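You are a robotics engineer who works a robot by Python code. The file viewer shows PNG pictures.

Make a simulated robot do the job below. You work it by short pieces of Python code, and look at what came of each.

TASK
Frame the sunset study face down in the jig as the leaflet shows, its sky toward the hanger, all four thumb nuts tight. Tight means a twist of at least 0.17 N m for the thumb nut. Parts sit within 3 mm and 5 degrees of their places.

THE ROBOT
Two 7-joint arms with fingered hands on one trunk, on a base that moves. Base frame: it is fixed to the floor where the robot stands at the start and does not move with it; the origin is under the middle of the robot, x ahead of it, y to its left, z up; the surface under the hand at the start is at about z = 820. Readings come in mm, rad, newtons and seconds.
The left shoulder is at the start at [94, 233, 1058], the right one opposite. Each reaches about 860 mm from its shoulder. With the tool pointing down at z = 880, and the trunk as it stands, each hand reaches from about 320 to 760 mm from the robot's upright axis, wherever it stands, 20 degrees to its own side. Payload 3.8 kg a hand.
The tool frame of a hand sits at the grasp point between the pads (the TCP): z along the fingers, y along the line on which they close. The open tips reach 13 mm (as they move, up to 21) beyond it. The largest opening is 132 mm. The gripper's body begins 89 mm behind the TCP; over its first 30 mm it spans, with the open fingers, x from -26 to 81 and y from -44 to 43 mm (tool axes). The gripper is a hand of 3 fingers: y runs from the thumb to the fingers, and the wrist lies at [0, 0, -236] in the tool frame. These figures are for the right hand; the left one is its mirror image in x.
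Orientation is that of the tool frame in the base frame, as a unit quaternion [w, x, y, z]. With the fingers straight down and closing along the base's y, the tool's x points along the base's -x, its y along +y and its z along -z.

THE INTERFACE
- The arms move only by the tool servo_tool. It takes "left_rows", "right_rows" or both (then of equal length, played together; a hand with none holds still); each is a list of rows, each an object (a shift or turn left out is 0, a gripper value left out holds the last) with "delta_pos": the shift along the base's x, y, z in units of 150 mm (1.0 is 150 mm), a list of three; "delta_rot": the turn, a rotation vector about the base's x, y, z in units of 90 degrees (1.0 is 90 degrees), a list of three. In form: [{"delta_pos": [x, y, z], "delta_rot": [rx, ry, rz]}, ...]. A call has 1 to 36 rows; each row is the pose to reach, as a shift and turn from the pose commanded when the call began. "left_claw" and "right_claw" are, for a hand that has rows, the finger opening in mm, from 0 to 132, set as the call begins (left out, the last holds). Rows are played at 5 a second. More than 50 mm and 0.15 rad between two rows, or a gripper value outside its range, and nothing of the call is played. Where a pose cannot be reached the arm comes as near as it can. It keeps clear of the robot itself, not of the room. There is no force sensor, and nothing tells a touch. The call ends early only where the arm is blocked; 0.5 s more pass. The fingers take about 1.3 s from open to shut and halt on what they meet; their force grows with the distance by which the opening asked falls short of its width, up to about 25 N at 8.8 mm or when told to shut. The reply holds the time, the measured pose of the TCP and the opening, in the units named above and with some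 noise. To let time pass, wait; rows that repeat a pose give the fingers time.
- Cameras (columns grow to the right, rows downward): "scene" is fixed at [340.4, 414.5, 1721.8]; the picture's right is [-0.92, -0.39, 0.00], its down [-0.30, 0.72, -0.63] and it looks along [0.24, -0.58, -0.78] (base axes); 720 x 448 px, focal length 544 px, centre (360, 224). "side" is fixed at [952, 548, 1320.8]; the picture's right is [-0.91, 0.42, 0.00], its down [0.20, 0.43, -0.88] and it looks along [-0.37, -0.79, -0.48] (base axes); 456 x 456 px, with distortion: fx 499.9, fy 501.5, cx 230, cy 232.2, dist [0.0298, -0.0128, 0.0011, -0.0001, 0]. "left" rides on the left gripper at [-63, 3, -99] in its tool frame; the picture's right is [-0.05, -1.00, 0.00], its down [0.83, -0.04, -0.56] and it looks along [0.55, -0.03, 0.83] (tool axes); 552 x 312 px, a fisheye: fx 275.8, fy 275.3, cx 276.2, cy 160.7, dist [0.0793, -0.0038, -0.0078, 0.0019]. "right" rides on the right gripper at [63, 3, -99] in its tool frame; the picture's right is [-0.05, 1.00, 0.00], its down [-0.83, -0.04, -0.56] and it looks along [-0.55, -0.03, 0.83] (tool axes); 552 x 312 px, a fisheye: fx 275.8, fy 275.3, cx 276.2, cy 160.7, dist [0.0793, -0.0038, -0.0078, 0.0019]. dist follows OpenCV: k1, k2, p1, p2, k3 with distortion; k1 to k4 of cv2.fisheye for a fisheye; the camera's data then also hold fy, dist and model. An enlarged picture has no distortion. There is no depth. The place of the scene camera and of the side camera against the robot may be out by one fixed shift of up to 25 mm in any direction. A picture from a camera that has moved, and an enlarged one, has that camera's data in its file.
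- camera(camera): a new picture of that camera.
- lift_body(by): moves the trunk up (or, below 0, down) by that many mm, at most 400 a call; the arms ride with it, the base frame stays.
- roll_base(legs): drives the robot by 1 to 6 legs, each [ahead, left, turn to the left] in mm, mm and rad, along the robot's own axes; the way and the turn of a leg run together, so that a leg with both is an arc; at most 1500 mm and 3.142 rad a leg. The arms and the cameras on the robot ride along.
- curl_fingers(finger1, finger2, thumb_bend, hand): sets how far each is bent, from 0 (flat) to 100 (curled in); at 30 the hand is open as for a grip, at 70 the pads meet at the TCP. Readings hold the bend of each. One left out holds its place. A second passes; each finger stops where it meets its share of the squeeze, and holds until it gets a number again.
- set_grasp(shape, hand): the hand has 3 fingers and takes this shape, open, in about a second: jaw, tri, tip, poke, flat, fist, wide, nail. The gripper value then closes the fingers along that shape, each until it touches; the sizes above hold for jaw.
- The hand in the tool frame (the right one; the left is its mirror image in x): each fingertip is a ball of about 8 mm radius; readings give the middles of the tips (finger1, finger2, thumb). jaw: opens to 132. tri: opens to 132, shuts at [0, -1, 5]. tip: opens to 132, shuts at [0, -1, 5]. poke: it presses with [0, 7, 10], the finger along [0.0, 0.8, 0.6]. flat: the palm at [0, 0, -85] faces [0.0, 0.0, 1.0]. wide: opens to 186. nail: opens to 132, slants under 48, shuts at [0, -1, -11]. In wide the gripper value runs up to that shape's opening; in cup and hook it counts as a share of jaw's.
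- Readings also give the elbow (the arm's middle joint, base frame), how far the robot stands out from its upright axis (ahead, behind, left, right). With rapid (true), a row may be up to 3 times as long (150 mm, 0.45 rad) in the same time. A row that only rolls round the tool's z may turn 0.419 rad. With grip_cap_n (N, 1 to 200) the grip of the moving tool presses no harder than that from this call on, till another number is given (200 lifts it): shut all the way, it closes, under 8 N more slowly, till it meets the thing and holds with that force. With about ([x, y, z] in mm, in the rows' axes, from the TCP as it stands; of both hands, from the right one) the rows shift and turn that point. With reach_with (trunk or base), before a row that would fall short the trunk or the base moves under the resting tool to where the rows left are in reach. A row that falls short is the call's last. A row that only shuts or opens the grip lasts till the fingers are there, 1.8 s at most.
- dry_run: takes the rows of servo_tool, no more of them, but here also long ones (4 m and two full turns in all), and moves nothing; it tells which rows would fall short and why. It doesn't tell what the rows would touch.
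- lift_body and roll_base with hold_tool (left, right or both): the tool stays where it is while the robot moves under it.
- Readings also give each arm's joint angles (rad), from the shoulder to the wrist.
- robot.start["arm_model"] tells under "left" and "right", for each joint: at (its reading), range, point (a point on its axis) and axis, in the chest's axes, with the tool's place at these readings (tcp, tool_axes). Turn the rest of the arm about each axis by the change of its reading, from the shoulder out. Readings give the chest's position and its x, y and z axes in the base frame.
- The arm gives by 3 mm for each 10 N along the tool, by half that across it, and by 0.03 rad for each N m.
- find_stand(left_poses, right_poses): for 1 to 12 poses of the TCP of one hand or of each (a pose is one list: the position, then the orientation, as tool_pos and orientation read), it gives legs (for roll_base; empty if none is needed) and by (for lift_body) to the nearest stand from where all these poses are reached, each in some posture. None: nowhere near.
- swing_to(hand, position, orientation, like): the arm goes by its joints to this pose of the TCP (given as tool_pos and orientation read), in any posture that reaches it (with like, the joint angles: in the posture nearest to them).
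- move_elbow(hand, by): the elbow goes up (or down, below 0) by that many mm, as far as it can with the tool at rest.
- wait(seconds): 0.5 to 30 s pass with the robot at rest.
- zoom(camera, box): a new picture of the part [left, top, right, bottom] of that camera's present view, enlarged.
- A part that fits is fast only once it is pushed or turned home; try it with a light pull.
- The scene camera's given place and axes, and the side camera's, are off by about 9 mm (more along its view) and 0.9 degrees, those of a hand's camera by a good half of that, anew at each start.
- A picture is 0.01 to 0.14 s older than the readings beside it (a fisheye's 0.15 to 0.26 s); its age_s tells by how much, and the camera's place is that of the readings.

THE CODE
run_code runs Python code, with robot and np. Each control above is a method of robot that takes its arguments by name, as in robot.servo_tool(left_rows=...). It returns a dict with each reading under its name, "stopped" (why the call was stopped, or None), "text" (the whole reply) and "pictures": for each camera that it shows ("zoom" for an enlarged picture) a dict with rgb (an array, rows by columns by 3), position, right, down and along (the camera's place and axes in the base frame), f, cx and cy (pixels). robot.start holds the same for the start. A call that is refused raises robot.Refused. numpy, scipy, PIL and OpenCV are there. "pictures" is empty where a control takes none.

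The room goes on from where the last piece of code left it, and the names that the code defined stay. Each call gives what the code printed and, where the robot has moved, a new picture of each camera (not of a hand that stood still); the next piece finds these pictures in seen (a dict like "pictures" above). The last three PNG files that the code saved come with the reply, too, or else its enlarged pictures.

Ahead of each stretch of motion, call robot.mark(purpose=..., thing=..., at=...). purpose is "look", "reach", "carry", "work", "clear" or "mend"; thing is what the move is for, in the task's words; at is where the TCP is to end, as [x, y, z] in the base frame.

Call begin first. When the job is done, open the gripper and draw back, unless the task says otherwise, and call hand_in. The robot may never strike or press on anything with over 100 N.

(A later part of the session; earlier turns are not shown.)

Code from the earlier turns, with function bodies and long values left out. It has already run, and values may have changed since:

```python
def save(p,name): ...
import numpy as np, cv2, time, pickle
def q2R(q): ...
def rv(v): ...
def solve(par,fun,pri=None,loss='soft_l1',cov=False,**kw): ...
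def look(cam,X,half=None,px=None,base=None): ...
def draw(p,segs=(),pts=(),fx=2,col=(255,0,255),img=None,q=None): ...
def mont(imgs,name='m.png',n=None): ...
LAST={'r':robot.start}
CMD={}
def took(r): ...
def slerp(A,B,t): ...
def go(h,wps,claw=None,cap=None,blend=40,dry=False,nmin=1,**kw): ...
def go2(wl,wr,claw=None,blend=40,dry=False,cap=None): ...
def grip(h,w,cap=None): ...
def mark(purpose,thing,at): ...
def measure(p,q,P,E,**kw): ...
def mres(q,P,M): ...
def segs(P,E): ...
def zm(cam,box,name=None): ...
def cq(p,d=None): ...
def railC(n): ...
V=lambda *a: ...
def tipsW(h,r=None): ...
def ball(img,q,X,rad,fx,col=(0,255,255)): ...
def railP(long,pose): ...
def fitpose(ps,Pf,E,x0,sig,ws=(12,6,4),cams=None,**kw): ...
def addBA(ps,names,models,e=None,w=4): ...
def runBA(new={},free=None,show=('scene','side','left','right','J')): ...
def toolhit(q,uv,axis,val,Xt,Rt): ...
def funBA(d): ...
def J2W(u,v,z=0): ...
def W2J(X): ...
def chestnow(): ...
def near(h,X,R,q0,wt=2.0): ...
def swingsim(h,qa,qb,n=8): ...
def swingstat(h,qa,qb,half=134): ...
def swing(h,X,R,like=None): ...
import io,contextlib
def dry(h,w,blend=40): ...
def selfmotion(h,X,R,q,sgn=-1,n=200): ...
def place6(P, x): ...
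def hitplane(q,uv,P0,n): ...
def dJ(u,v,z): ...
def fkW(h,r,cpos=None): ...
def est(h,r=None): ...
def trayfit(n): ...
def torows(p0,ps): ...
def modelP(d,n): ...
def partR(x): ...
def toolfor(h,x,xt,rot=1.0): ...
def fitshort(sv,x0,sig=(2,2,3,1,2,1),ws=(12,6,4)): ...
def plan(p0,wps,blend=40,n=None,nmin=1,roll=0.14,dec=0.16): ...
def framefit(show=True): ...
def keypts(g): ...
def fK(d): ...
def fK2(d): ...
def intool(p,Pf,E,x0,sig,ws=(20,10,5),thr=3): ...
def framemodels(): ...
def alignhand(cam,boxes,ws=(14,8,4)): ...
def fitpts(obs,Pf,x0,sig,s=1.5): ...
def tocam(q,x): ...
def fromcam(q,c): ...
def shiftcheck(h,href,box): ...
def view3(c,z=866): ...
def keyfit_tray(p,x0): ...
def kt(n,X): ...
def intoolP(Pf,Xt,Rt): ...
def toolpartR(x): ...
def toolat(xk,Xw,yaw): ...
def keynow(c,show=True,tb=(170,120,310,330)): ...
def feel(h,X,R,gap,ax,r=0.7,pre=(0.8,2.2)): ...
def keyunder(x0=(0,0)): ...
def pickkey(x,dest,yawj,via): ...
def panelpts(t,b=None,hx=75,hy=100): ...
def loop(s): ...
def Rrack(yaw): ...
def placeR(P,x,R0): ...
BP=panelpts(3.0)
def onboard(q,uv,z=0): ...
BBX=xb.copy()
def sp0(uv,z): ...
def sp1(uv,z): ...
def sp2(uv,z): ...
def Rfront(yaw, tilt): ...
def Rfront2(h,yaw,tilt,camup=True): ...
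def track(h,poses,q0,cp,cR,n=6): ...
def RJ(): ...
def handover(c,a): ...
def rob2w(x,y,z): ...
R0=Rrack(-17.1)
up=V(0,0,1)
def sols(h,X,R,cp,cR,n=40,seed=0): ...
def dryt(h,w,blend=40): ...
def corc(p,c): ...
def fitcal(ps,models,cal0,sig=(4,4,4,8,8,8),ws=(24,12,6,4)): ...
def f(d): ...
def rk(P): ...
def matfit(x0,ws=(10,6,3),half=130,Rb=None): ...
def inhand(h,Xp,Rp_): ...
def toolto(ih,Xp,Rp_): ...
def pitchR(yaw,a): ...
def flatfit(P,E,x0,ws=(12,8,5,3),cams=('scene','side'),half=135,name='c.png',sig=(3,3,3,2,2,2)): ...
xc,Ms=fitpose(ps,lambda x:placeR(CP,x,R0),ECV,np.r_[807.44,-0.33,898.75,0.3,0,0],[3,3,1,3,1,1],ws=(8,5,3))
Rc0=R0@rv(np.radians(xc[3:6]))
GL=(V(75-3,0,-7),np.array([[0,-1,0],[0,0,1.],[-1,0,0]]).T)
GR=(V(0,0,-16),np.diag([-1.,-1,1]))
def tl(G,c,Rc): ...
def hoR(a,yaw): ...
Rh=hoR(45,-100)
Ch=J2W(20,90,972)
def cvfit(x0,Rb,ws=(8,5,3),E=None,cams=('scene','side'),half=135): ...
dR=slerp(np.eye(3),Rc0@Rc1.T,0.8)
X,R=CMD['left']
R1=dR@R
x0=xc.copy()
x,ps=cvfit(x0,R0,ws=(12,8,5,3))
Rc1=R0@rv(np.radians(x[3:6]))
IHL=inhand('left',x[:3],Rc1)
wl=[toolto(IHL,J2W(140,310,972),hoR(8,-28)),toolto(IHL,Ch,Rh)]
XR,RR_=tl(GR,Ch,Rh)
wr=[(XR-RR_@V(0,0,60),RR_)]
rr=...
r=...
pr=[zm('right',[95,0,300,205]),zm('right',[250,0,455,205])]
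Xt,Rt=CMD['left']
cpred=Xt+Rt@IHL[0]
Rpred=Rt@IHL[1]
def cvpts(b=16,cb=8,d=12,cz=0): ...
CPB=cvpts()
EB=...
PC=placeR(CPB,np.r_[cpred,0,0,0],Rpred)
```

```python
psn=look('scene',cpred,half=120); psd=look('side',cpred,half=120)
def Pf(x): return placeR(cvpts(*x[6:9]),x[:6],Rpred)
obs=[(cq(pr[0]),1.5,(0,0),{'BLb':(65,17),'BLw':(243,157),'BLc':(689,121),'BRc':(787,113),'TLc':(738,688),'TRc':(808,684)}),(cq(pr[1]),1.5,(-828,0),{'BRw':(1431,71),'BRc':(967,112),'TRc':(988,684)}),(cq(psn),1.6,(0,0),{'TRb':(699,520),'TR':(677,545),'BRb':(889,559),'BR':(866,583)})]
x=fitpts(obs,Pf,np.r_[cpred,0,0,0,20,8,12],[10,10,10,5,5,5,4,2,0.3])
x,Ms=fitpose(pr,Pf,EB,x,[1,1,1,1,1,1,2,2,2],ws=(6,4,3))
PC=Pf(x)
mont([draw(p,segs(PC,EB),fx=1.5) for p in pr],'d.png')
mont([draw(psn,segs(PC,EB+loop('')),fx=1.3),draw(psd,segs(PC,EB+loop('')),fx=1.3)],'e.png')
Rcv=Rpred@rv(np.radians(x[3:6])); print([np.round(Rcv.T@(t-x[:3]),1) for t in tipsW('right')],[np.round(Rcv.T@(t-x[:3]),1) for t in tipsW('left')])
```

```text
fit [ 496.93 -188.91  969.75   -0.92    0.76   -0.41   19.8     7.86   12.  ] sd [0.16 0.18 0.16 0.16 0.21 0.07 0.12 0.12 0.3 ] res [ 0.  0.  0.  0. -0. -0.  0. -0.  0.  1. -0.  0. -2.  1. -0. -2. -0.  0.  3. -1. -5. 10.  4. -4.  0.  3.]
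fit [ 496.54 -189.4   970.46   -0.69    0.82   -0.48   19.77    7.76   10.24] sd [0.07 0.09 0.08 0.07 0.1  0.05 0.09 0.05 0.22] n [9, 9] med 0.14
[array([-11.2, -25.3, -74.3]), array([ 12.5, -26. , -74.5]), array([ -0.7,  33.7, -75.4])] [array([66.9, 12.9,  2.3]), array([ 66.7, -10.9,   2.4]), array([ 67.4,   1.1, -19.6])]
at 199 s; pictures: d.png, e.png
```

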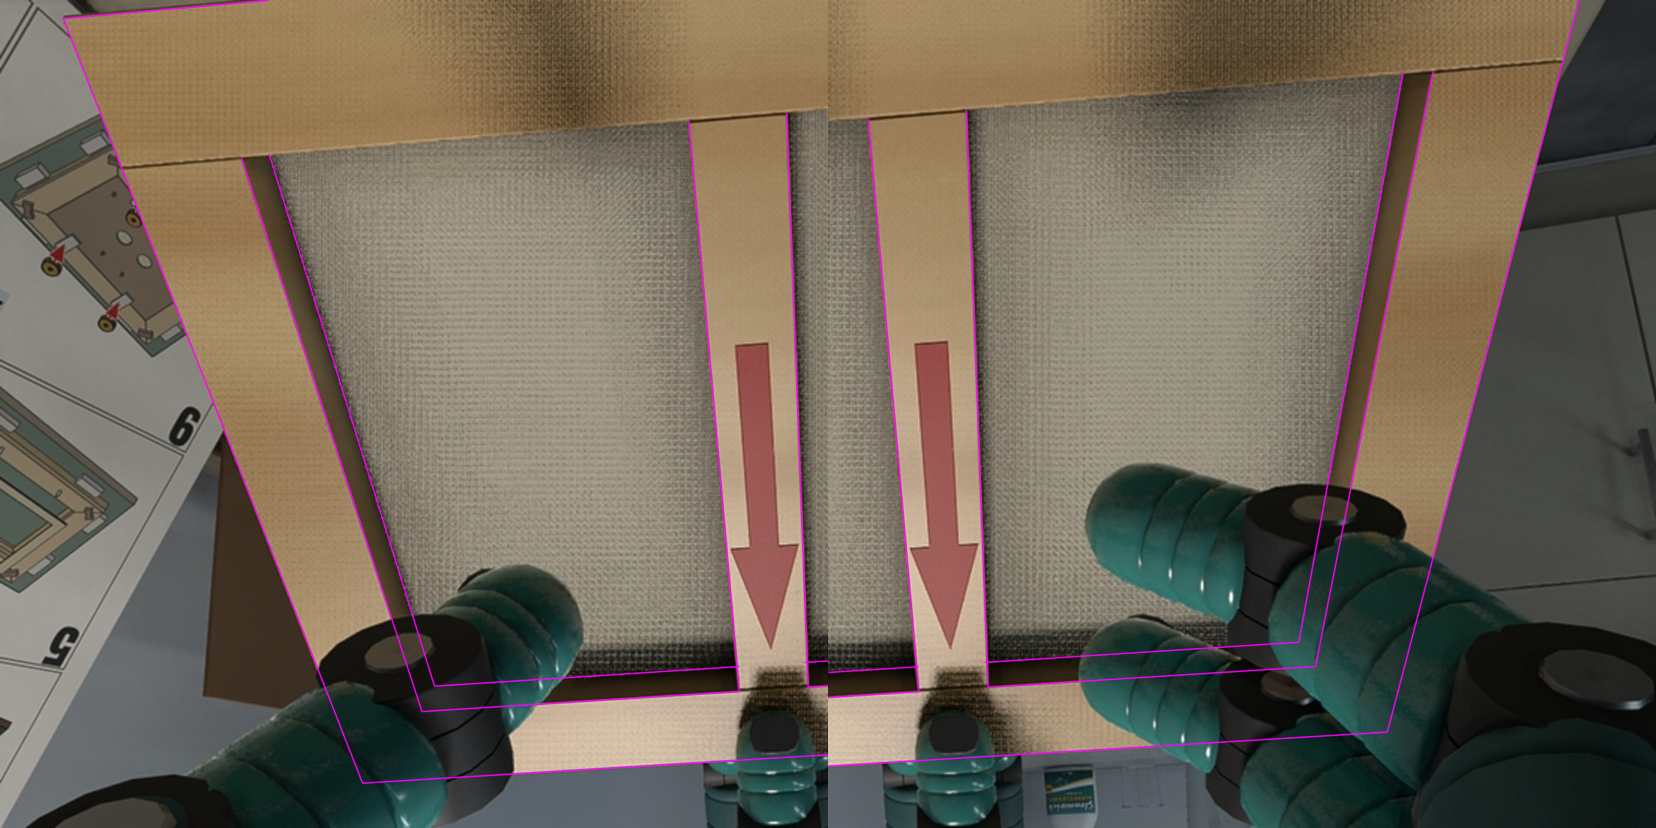

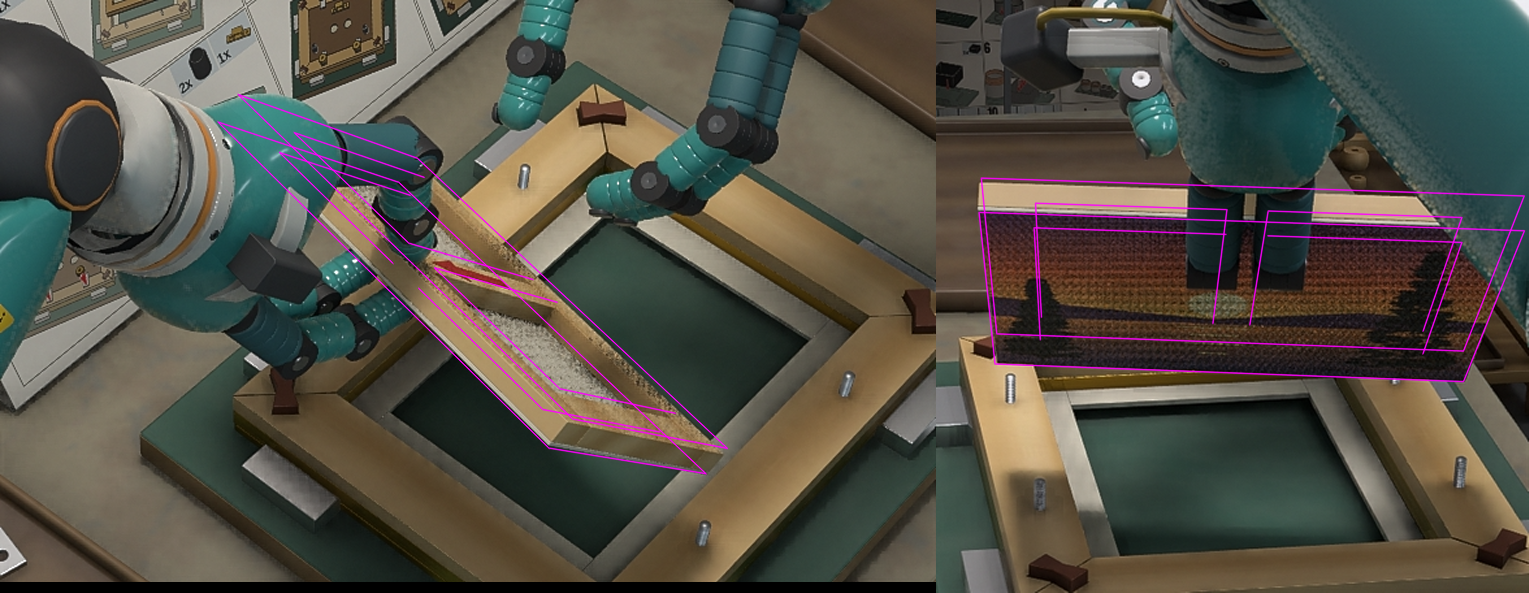

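```python
def cvpts2(b=19.8,cb=7.8,d=10.2,t=14,hx=75,hy=100):
    P=panelpts(t,hx=hx,hy=hy)
    for a,sx in (('T',1),('B',-1)):
        for c,sy in (('L',1),('R',-1)):
            P[a+c+'w']=V(sx*(hx-b),sy*(hy-b),-t); P[a+c+'wf']=V(sx*(hx-b),sy*(hy-b),-t+d)
            P[a+c+'c']=V(sx*(hx-b),sy*cb,-t); P[a+c+'cf']=V(sx*(hx-b),sy*cb,-t+d)
    return P
def Pf(x): return placeR(cvpts2(*x[6:12]),x[:6],Rpred)
x0=np.r_[x[:6],19.8,7.8,10.2,12,75,100]
pS=[look('scene',PC['TR']*0.5+PC['BR']*0.5,half=70),look('side',PC['TL']*0.5+PC['BL']*0.5,half=60),psd]
ES=[('TR','BR'),('TRb','BRb'),('TR','TRb'),('BR','BRb'),('TR','TL'),('TRb','TLb'),('BRb','BLb'),('BRw','BRc'),('TRc','BRc'),('TRcf','BRcf')]
ED=[('TL','TR'),('TLb','TRb'),('TL','BL'),('BL','BR'),('TR','BR'),('TL','TLb')]
xx=x0.copy()
for w in (8,5,3):
    Ms=[measure(p,cq(p),Pf(xx),E,w=w) for p,E in zip(pS,(ES,ED,ED))]
    def f(d): return np.concatenate([mres(cq(p),Pf(d['x']),M) for p,M in zip(pS,Ms)])/0.5
    s,sd=solve({'x':xx},f,{'x':(x0,[3,3,3,2,2,2,.2,.1,1,2,.3,.3])},loss='cauchy',cov=True); xx=s['x']
print(xx,sd['x'],[len(M) for M in Ms])
mont([draw(pS[0],segs(Pf(xx),ES),fx=1.5),draw(pS[1],segs(Pf(xx),ED),fx=1.5)],'e.png')
Rcv2=Rpred@rv(np.radians(xx[3:6])); print([np.round(Rcv2.T@(t-xx[:3]),1) for t in tipsW('right')],[np.round(Rcv2.T@(t-xx[:3]),1) for t in tipsW('left')])
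T=tipsW('right'); p=look('scene',T.mean(0),half=50); im=draw(p,fx=1.2)
for t in T: ball(im,cq(p),t,8,1.2)
p=zm('right',[170,80,390,220]); im2=draw(p,fx=1.2)
for t in T: ball(im2,cq(p),t,8,1.2)
mont([im,im2],'d.png')
```

```text
[ 496.   -190.1   970.65   -0.94    1.17    0.1    19.84    7.82   10.38   11.43   74.86  100.01] [0.08 0.18 0.14 0.06 0.04 0.06 0.2  0.1  0.2  0.09 0.13 0.06] [10, 5, 6]
[array([-10.6, -24.7, -73.7]), array([ 13.1, -25.7, -73.8]), array([  0.6,  34.1, -74.5])] [array([67.5, 12.3,  3.5]), array([ 67.1, -11.5,   3.5]), array([ 68. ,   0.6, -18.4])]
at 199 s; pictures: e.png, d.png
```

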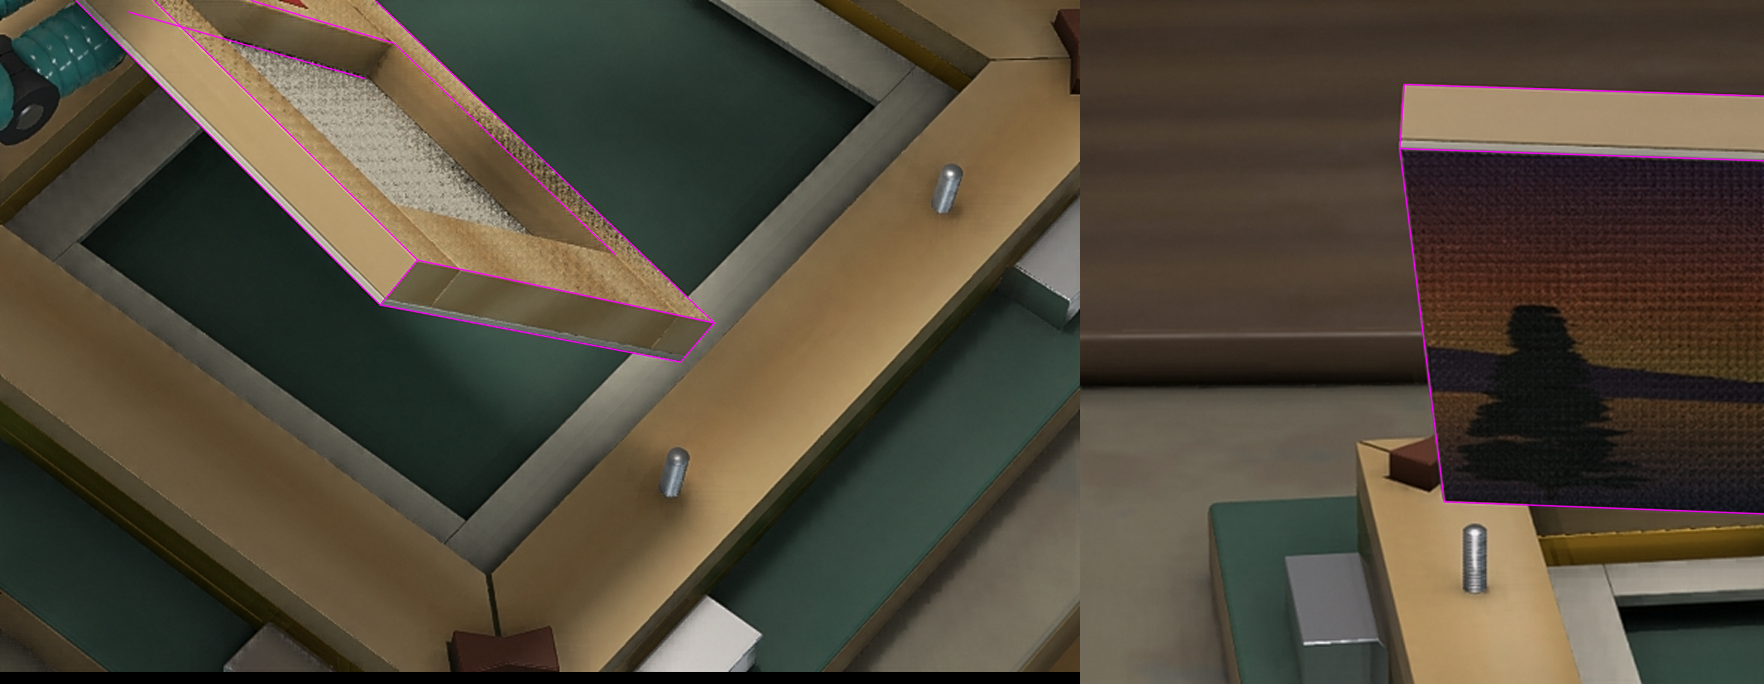

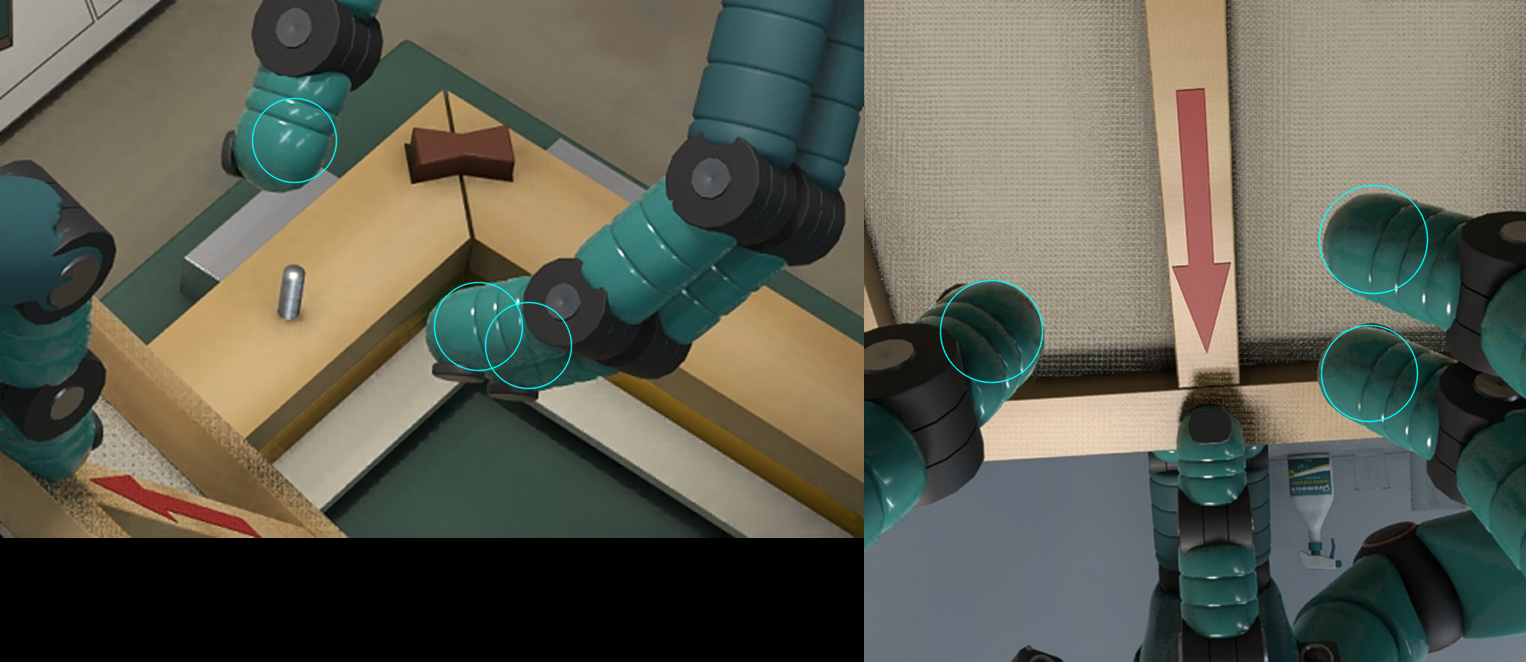

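```python
CPB=cvpts2(t=11.5); CP=panelpts(11.5)
Xm,Rm_=np.array(LAST['r']['right_tool_pos']),q2R(LAST['r']['right_orientation'])
Rcv=Rpred@rv(np.radians((x[3:6]+xx[3:6])/2))
XR=x[:3]+Rcv@V(0,-0.3,-17.0); RR_=Rcv@GR[1]
mark('reach','sunset study (canvas)',XR)
r=go('right',[(XR-RR_@V(0,0,18),RR_),(XR,RR_,8)],claw=32,blend=5,cap=16)
print(r['right_tool_pos'],XR,r['right_fingertips'])
r=grip('right',0,cap=16)
print(r['right_fingertips'],r['right_grip_width'],r['right_tool_pos'],r['left_tool_pos'])
pr=[zm('right',[40,0,300,260]),zm('right',[250,0,510,260])]
x1,Ms=fitpose(pr,lambda x:placeR(CPB,x,Rpred),EB,np.r_[x[:3]+Rcv@V(0,0,-2.5),x[3:6]],[2,2,2,1,1,1],ws=(14,8,4))
Rc1=Rpred@rv(np.radians(x1[3:6])); print([np.round(Rc1.T@(t-x1[:3]),1) for t in tipsW('right')])
mont([draw(p,segs(placeR(CPB,x1,Rpred),EB),fx=1.3) for p in pr],'d.png')
T=tipsW('right'); mont([look('scene',T.mean(0),half=40)['rgb'],look('left',T.mean(0),half=45)['rgb']],'e.png')
```

```text
[490.8, -200.1, 982.9] [ 490.03 -199.76  982.26] [[11.8, 24.4, 4.5], [-12.0, 23.9, 5.9], [-1.0, -25.0, 4.0]]
[[12.2, 15.4, 5.1], [-11.5, 16.1, 5.1], [-0.2, -17.5, 3.4]] 16.6 [490.7, -200.2, 982.4] [518.6, -151.9, 1027.0]
fit [ 496.91 -190.24  971.23   -1.      1.74   -0.39] sd [0.06 0.07 0.05 0.05 0.06 0.06] n [9, 10] med 0.2
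[array([-12.2, -15.6, -11.4]), array([ 11.5, -16.3, -11.1]), array([  0.3,  17.3, -12.7])]
at 201 s; pictures: scene, right, side, d.png, e.png
```

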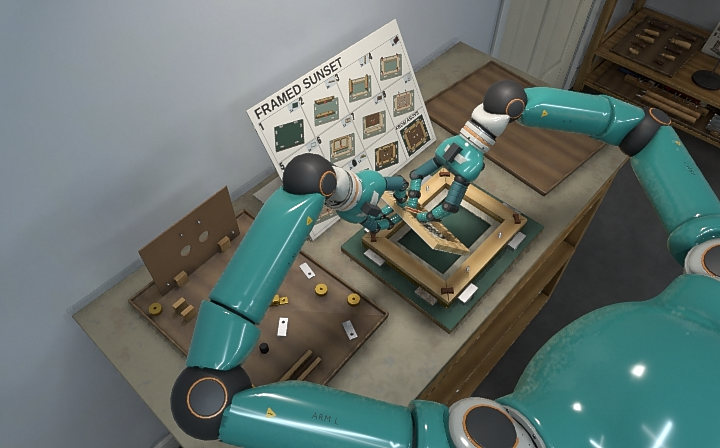

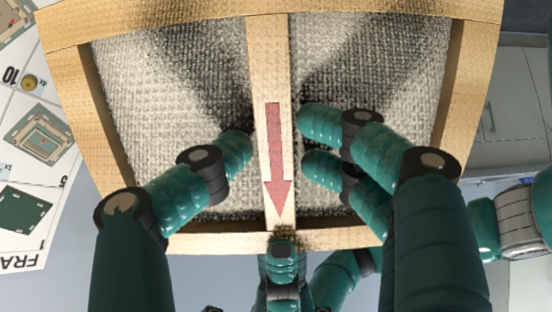

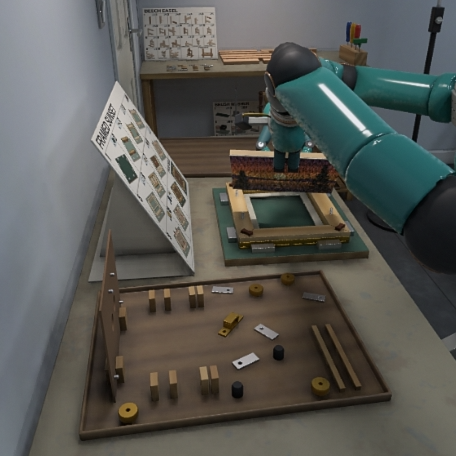

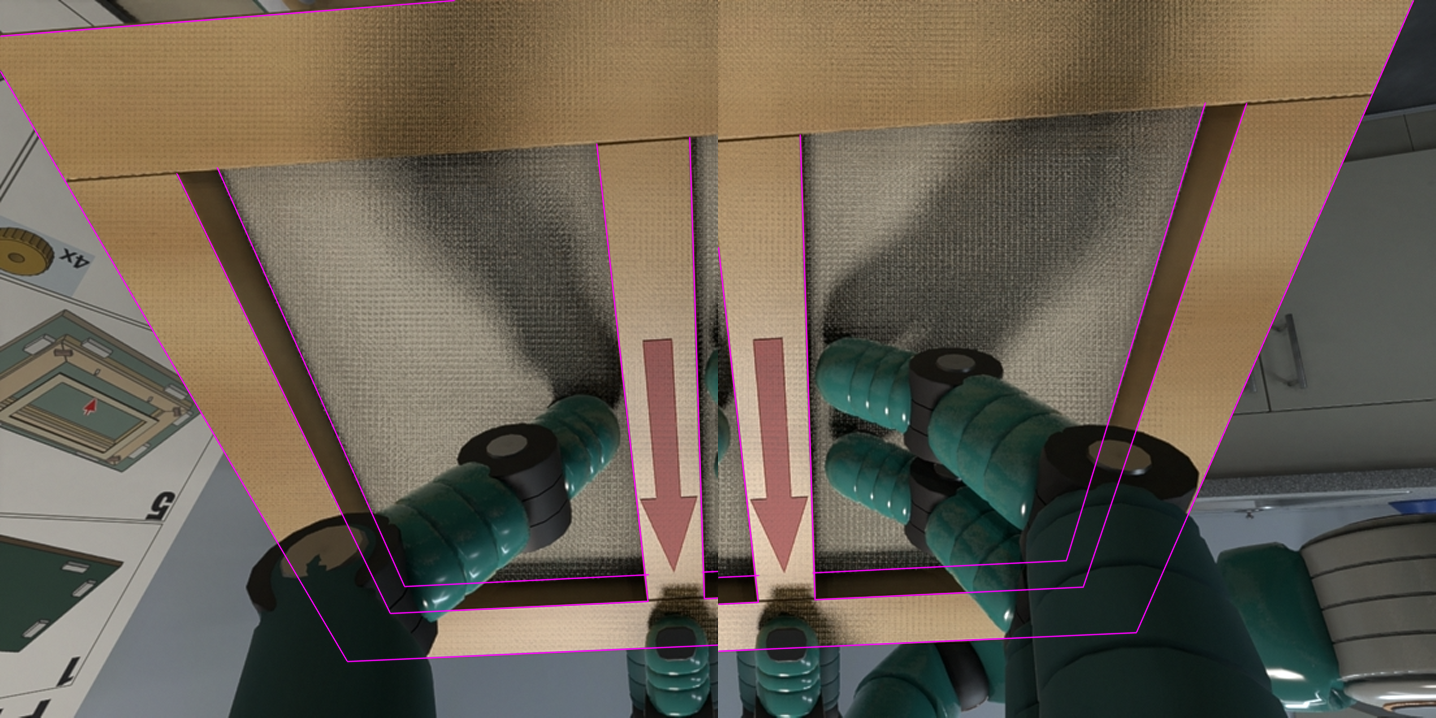

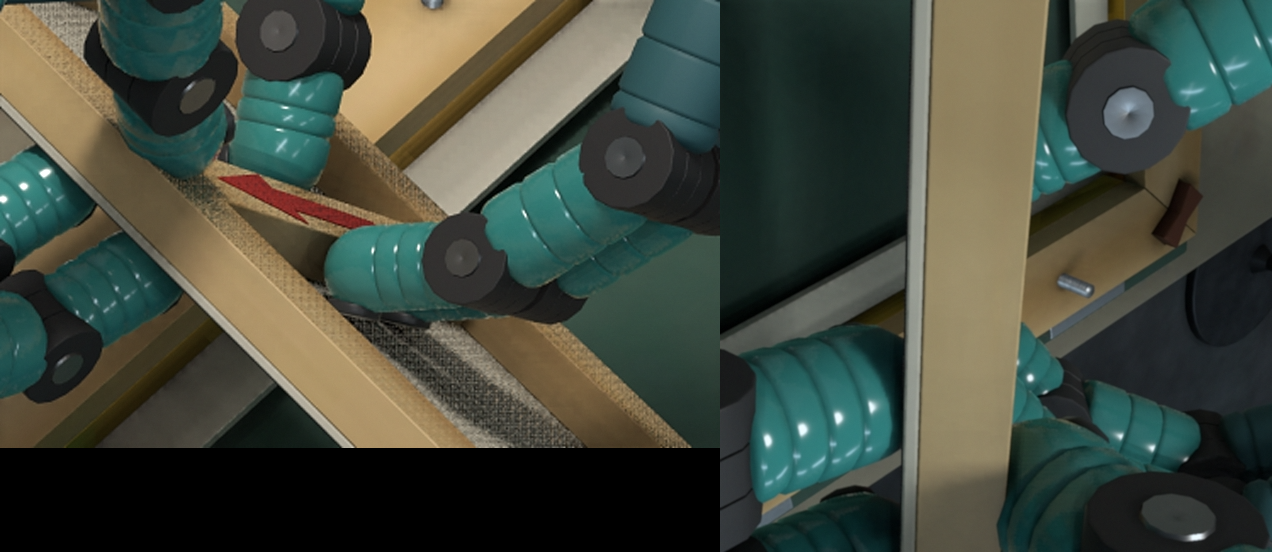

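```python
r=took(robot.wait(seconds=0.5))
print(r['right_fingertips'],r['right_grip_width'],r['right_bend'],r['right_tool_pos'])
pr=[zm('right',[200,70,360,210])]
x1,Ms=fitpose([zm('right',[40,0,300,260]),zm('right',[250,0,510,260])],lambda x:placeR(CPB,x,Rpred),EB,x1,[2,2,2,1,1,1],ws=(8,4))
Rc1=Rpred@rv(np.radians(x1[3:6])); T=tipsW('right'); print([np.round(Rc1.T@(t-x1[:3]),1) for t in T])
im=draw(pr[0],segs(placeR(CPB,x1,Rpred),EB),fx=1.4)
for t in T: ball(im,cq(pr[0]),t,8,1.4)
mont([im,look('scene',T.mean(0),half=30)['rgb']],'e.png')
```

```text
[[12.2, 13.1, 5.3], [-11.8, 14.4, 6.3], [0.4, -15.8, 3.5]] 11.5 [67.0, 66.0, 66.0] [490.6, -200.2, 982.4]
fit [ 497.65 -189.51  971.22   -0.94    2.67   -0.79] sd [0.06 0.06 0.05 0.05 0.06 0.05] n [9, 9] med 0.13
[array([-12.6, -13.8, -12.2]), array([ 11.4, -14.9, -10.4]), array([ -0.9,  15.2, -13.4])]
at 202 s; pictures: scene, right, side, e.png
```

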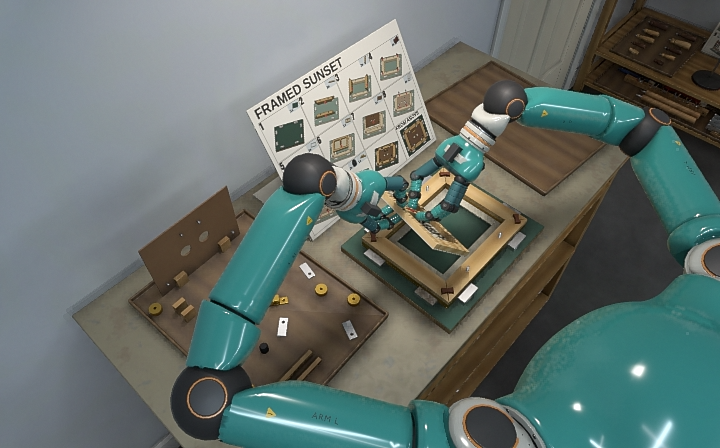

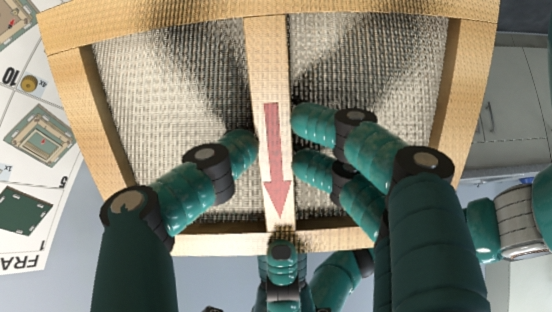

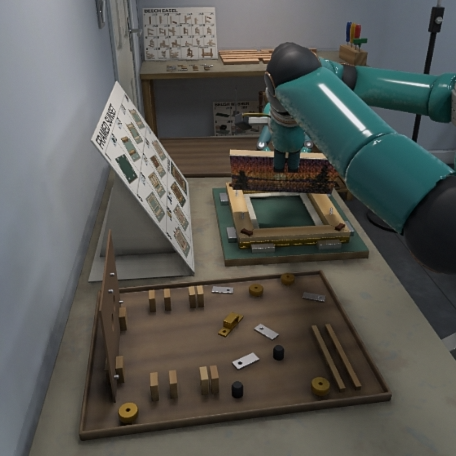

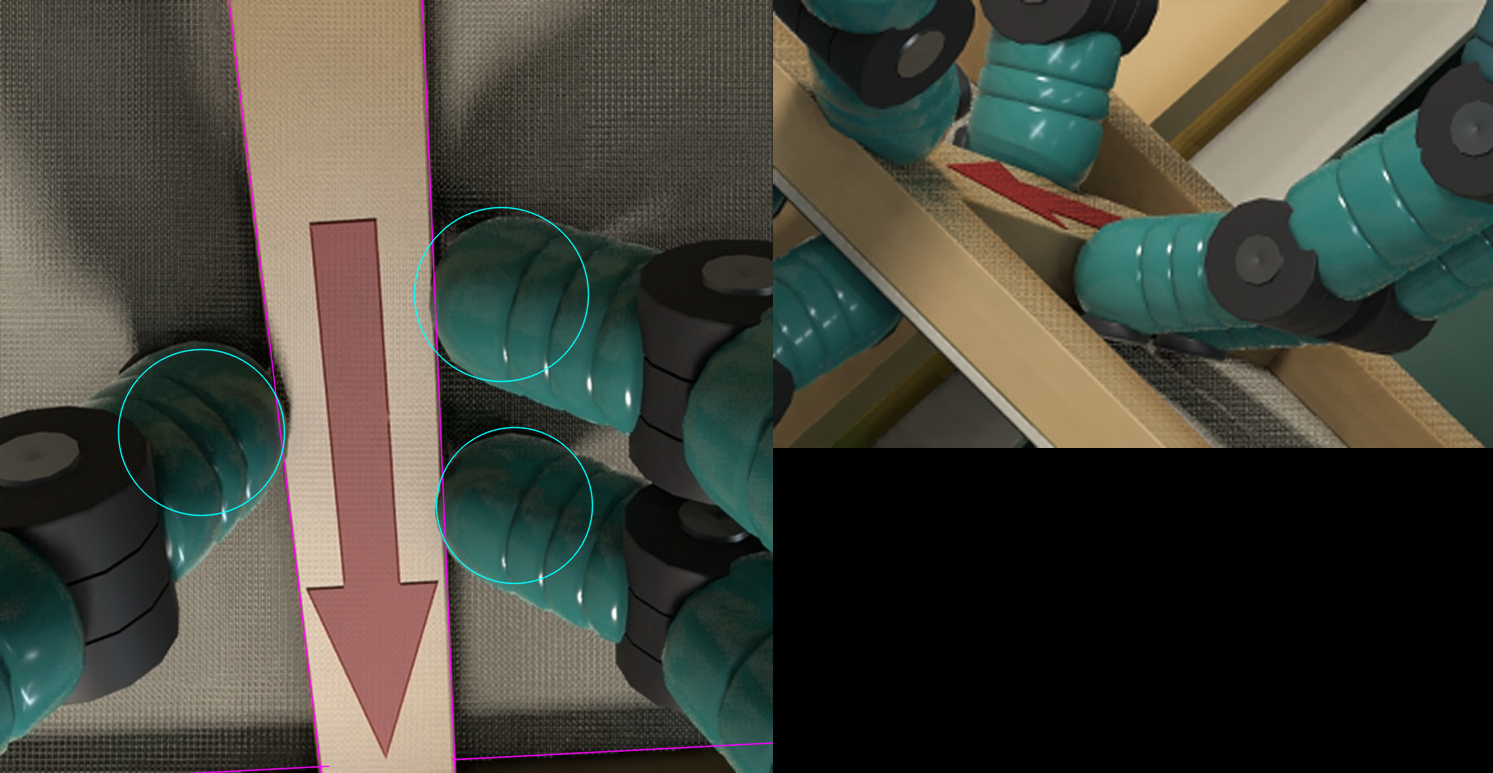

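```python
mark('clear','sunset study (canvas)',CMD['left'][0])
r=grip('left',26)
print(r['left_grip_width'],r['right_fingertips'],r['right_grip_width'])
def cvhand(x0,Rb,ws=(14,8,4),name='d.png'):
    pr=[zm('right',[30,0,300,270]),zm('right',[250,0,520,270])]
    x1,Ms=fitpose(pr,lambda x:placeR(CPB,x,Rb),EB,x0,[2,2,2,2,2,2],ws=ws)
    Rc1=Rb@rv(np.radians(x1[3:6])); print([np.round(Rc1.T@(t-x1[:3]),1) for t in tipsW('right')])
    mont([draw(p,segs(placeR(CPB,x1,Rb),EB),fx=1.2) for p in pr],name); return x1,Rc1
x2,Rc2=cvhand(x1,Rpred)
```

```text
26.1 [[11.3, 12.7, 4.5], [-12.3, 12.3, 4.0], [-0.5, -13.7, 3.1]] 11.4
fit [ 498.1  -189.53  970.27   -0.57    5.44   -1.51] sd [0.09 0.09 0.09 0.1  0.11 0.08] n [7, 7] med 1.27
[array([-10.9, -13.9, -12.7]), array([ 12.7, -13.1, -11.3]), array([  0.5,  12.7, -13.2])]
at 203 s; pictures: scene, left, side, d.png
```

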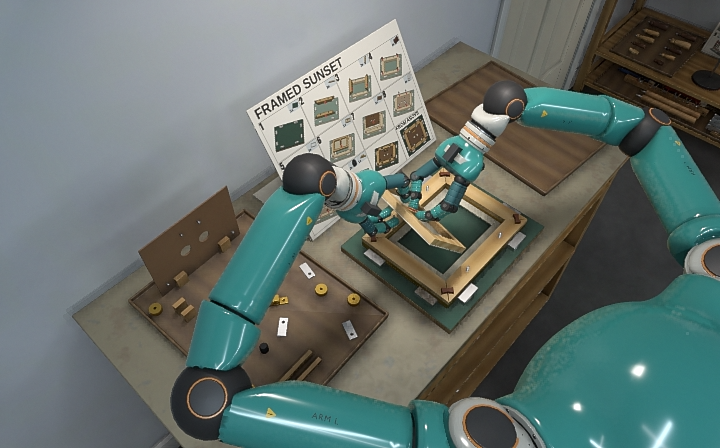

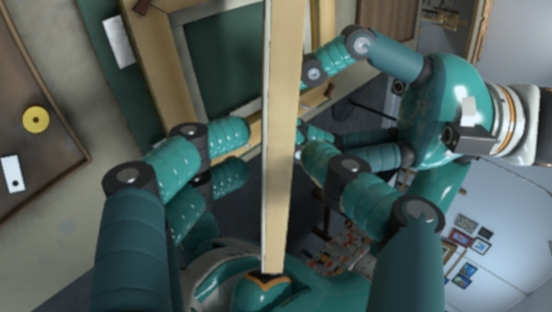

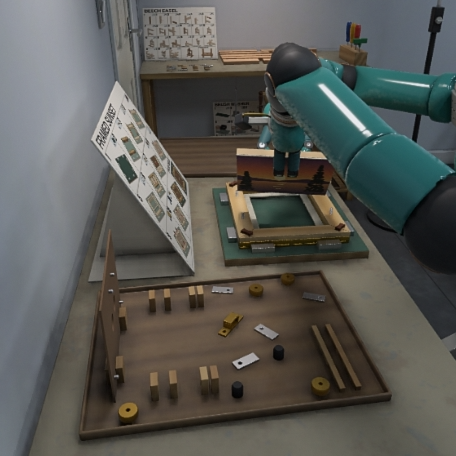

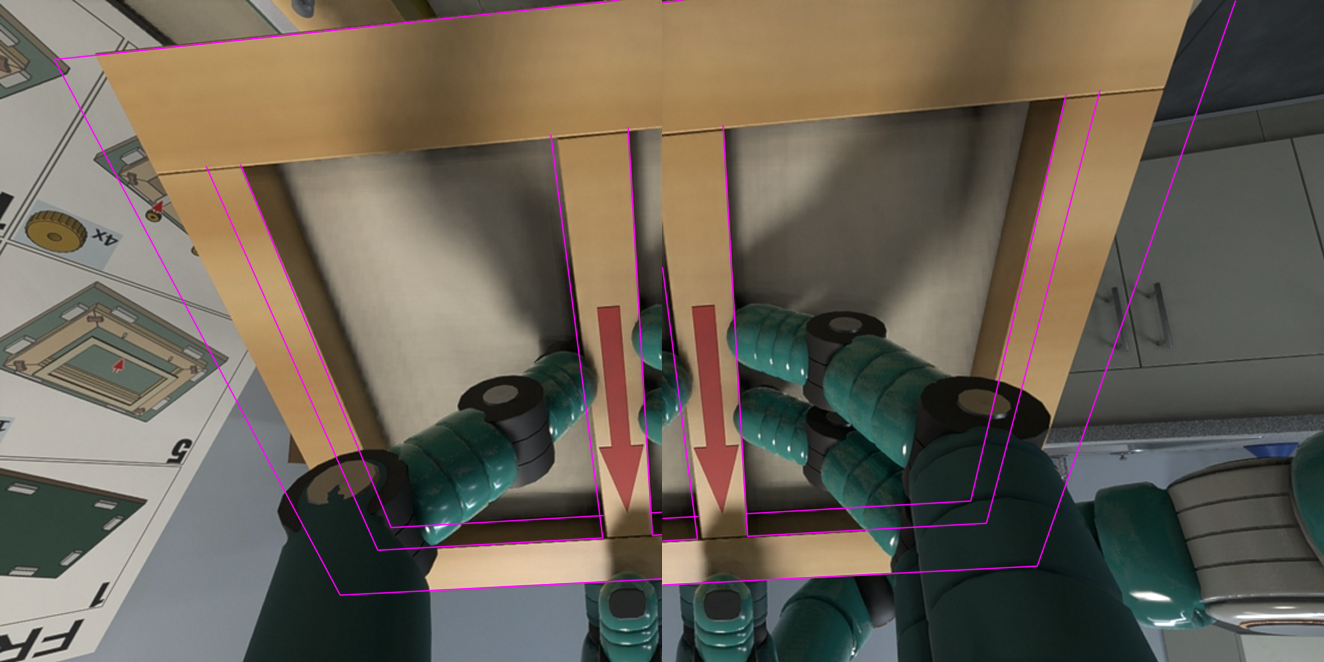

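```python
c=x2[:3]
A=[look('scene',c,half=120),look('side',c,half=120)]; B=[zm('right',[30,0,300,270]),zm('right',[250,0,520,270])]; C_=zm('left',[150,0,420,300])
PC=placeR(CPB,x2,Rpred)
mont([draw(p,segs(PC,loop('')+loop('b')),fx=1.4) for p in A],'e.png')
mont([draw(p,segs(PC,EB),fx=1.2) for p in B]+[draw(C_,segs(PC,loop('')+loop('b')),fx=1.2)],'f.png')
print([p.get('age_s') for p in A+B])
```

```text
[0.018, 0.023, 0.195, 0.195]
at 203 s; pictures: e.png, f.png
```

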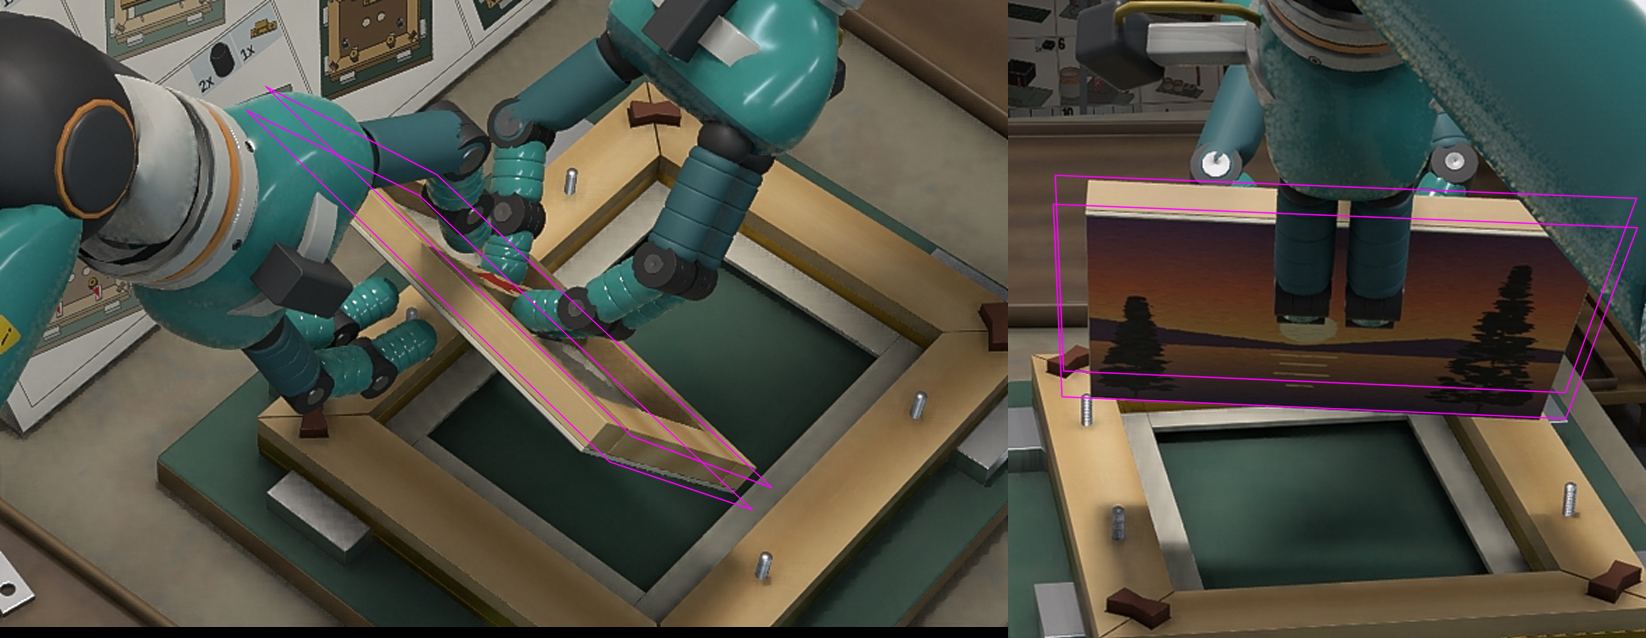

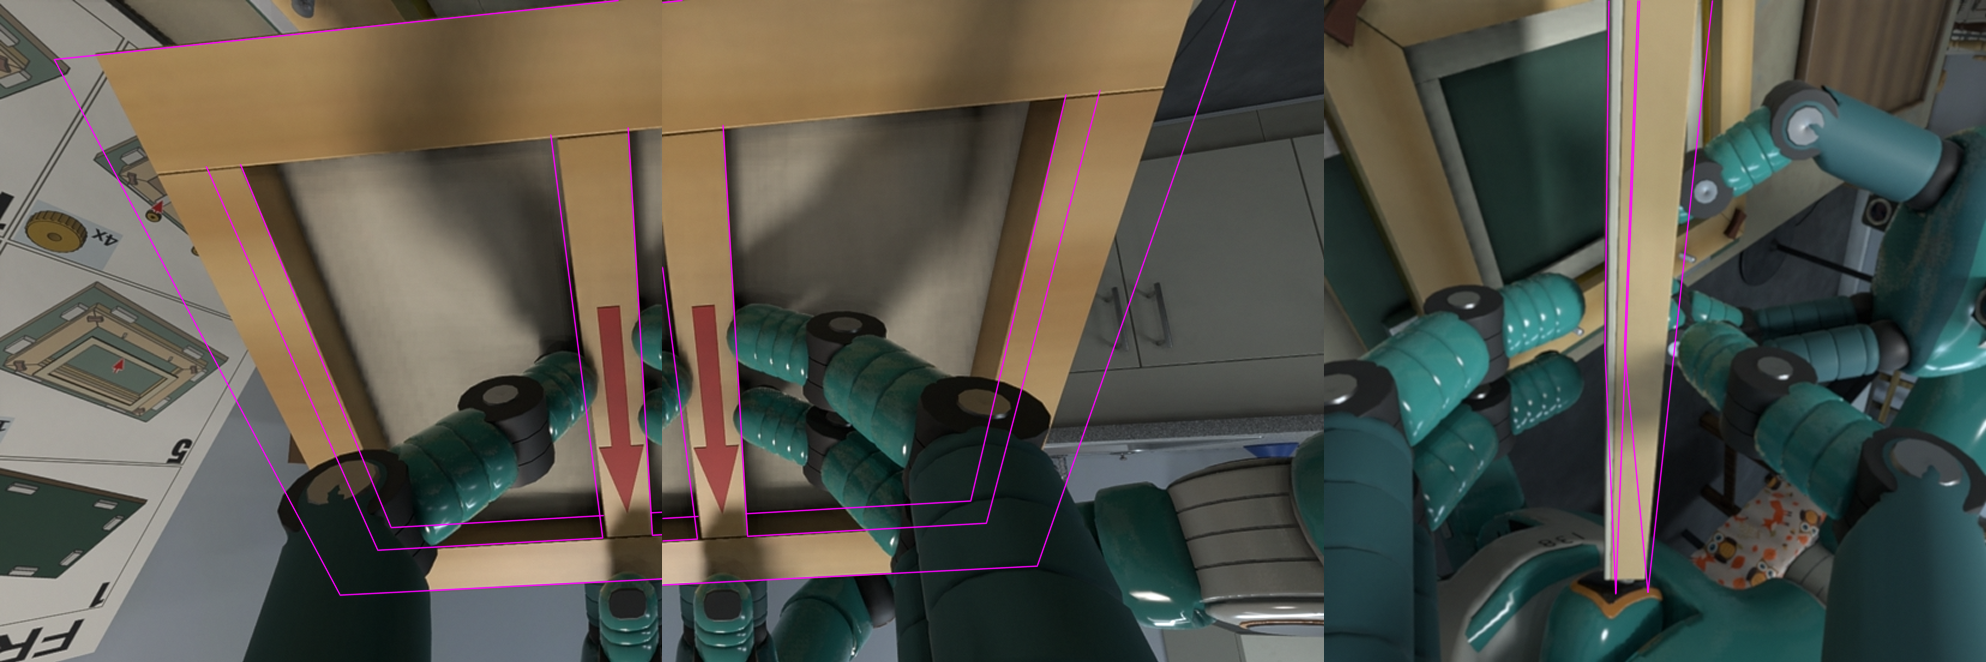

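```python
def scl(P,s): return {k:v*np.array(s) for k,v in P.items()}
CPB=cvpts2(t=14,d=12.4); CP=panelpts(14)
def Pf(x): return placeR(scl(CPB,(x[7],x[6],1)),x[:6],Rpred)
x0=np.r_[x2[:3]+Rc2@V(0,0,2.5),-0.6,3,-1.5,0.87,1]
x3,Ms=fitpose(B,Pf,EB,x0,[3,3,3,3,3,3,.05,.002],ws=(16,10,6,4))
x4,Ms=fitpose(A,Pf,ES[:7]+ED,x3,[3,3,3,3,3,3,.05,.002],ws=(8,5,3))
PC=Pf(x3)
mont([draw(p,segs(Pf(x4),loop('')+loop('b')),fx=1.4) for p in A],'e.png')
mont([draw(p,segs(PC,EB),fx=1.2) for p in B],'f.png')
Rc3=Rpred@rv(np.radians(x3[3:6])); print([np.round(Rc3.T@(t-x3[:3]),1) for t in tipsW('right')],[np.round(Rc3.T@(t-x3[:3]),1) for t in tipsW('left')])
```

```text
fit [ 497.93 -188.35  969.88   -0.62    3.8    -1.52    0.89    1.  ] sd [0.15 0.22 0.11 0.07 0.13 0.06 0.   0.  ] n [9, 9] med 0.18
fit [ 498.11 -188.36  968.28   -0.96    4.01   -1.47    0.89    1.  ] sd [0.12 0.18 0.15 0.07 0.06 0.08 0.   0.  ] n [11, 9] med 0.26
[array([-11.6, -13.2, -13.4]), array([ 12. , -12.4, -12.7]), array([ -0.2,  13.4, -14.1])] [array([64.2, 14. , 13.7]), array([ 65.8, -10.5,  14.7]), array([ 67.3,   1.5, -29.2])]
at 203 s; pictures: e.png, f.png
```

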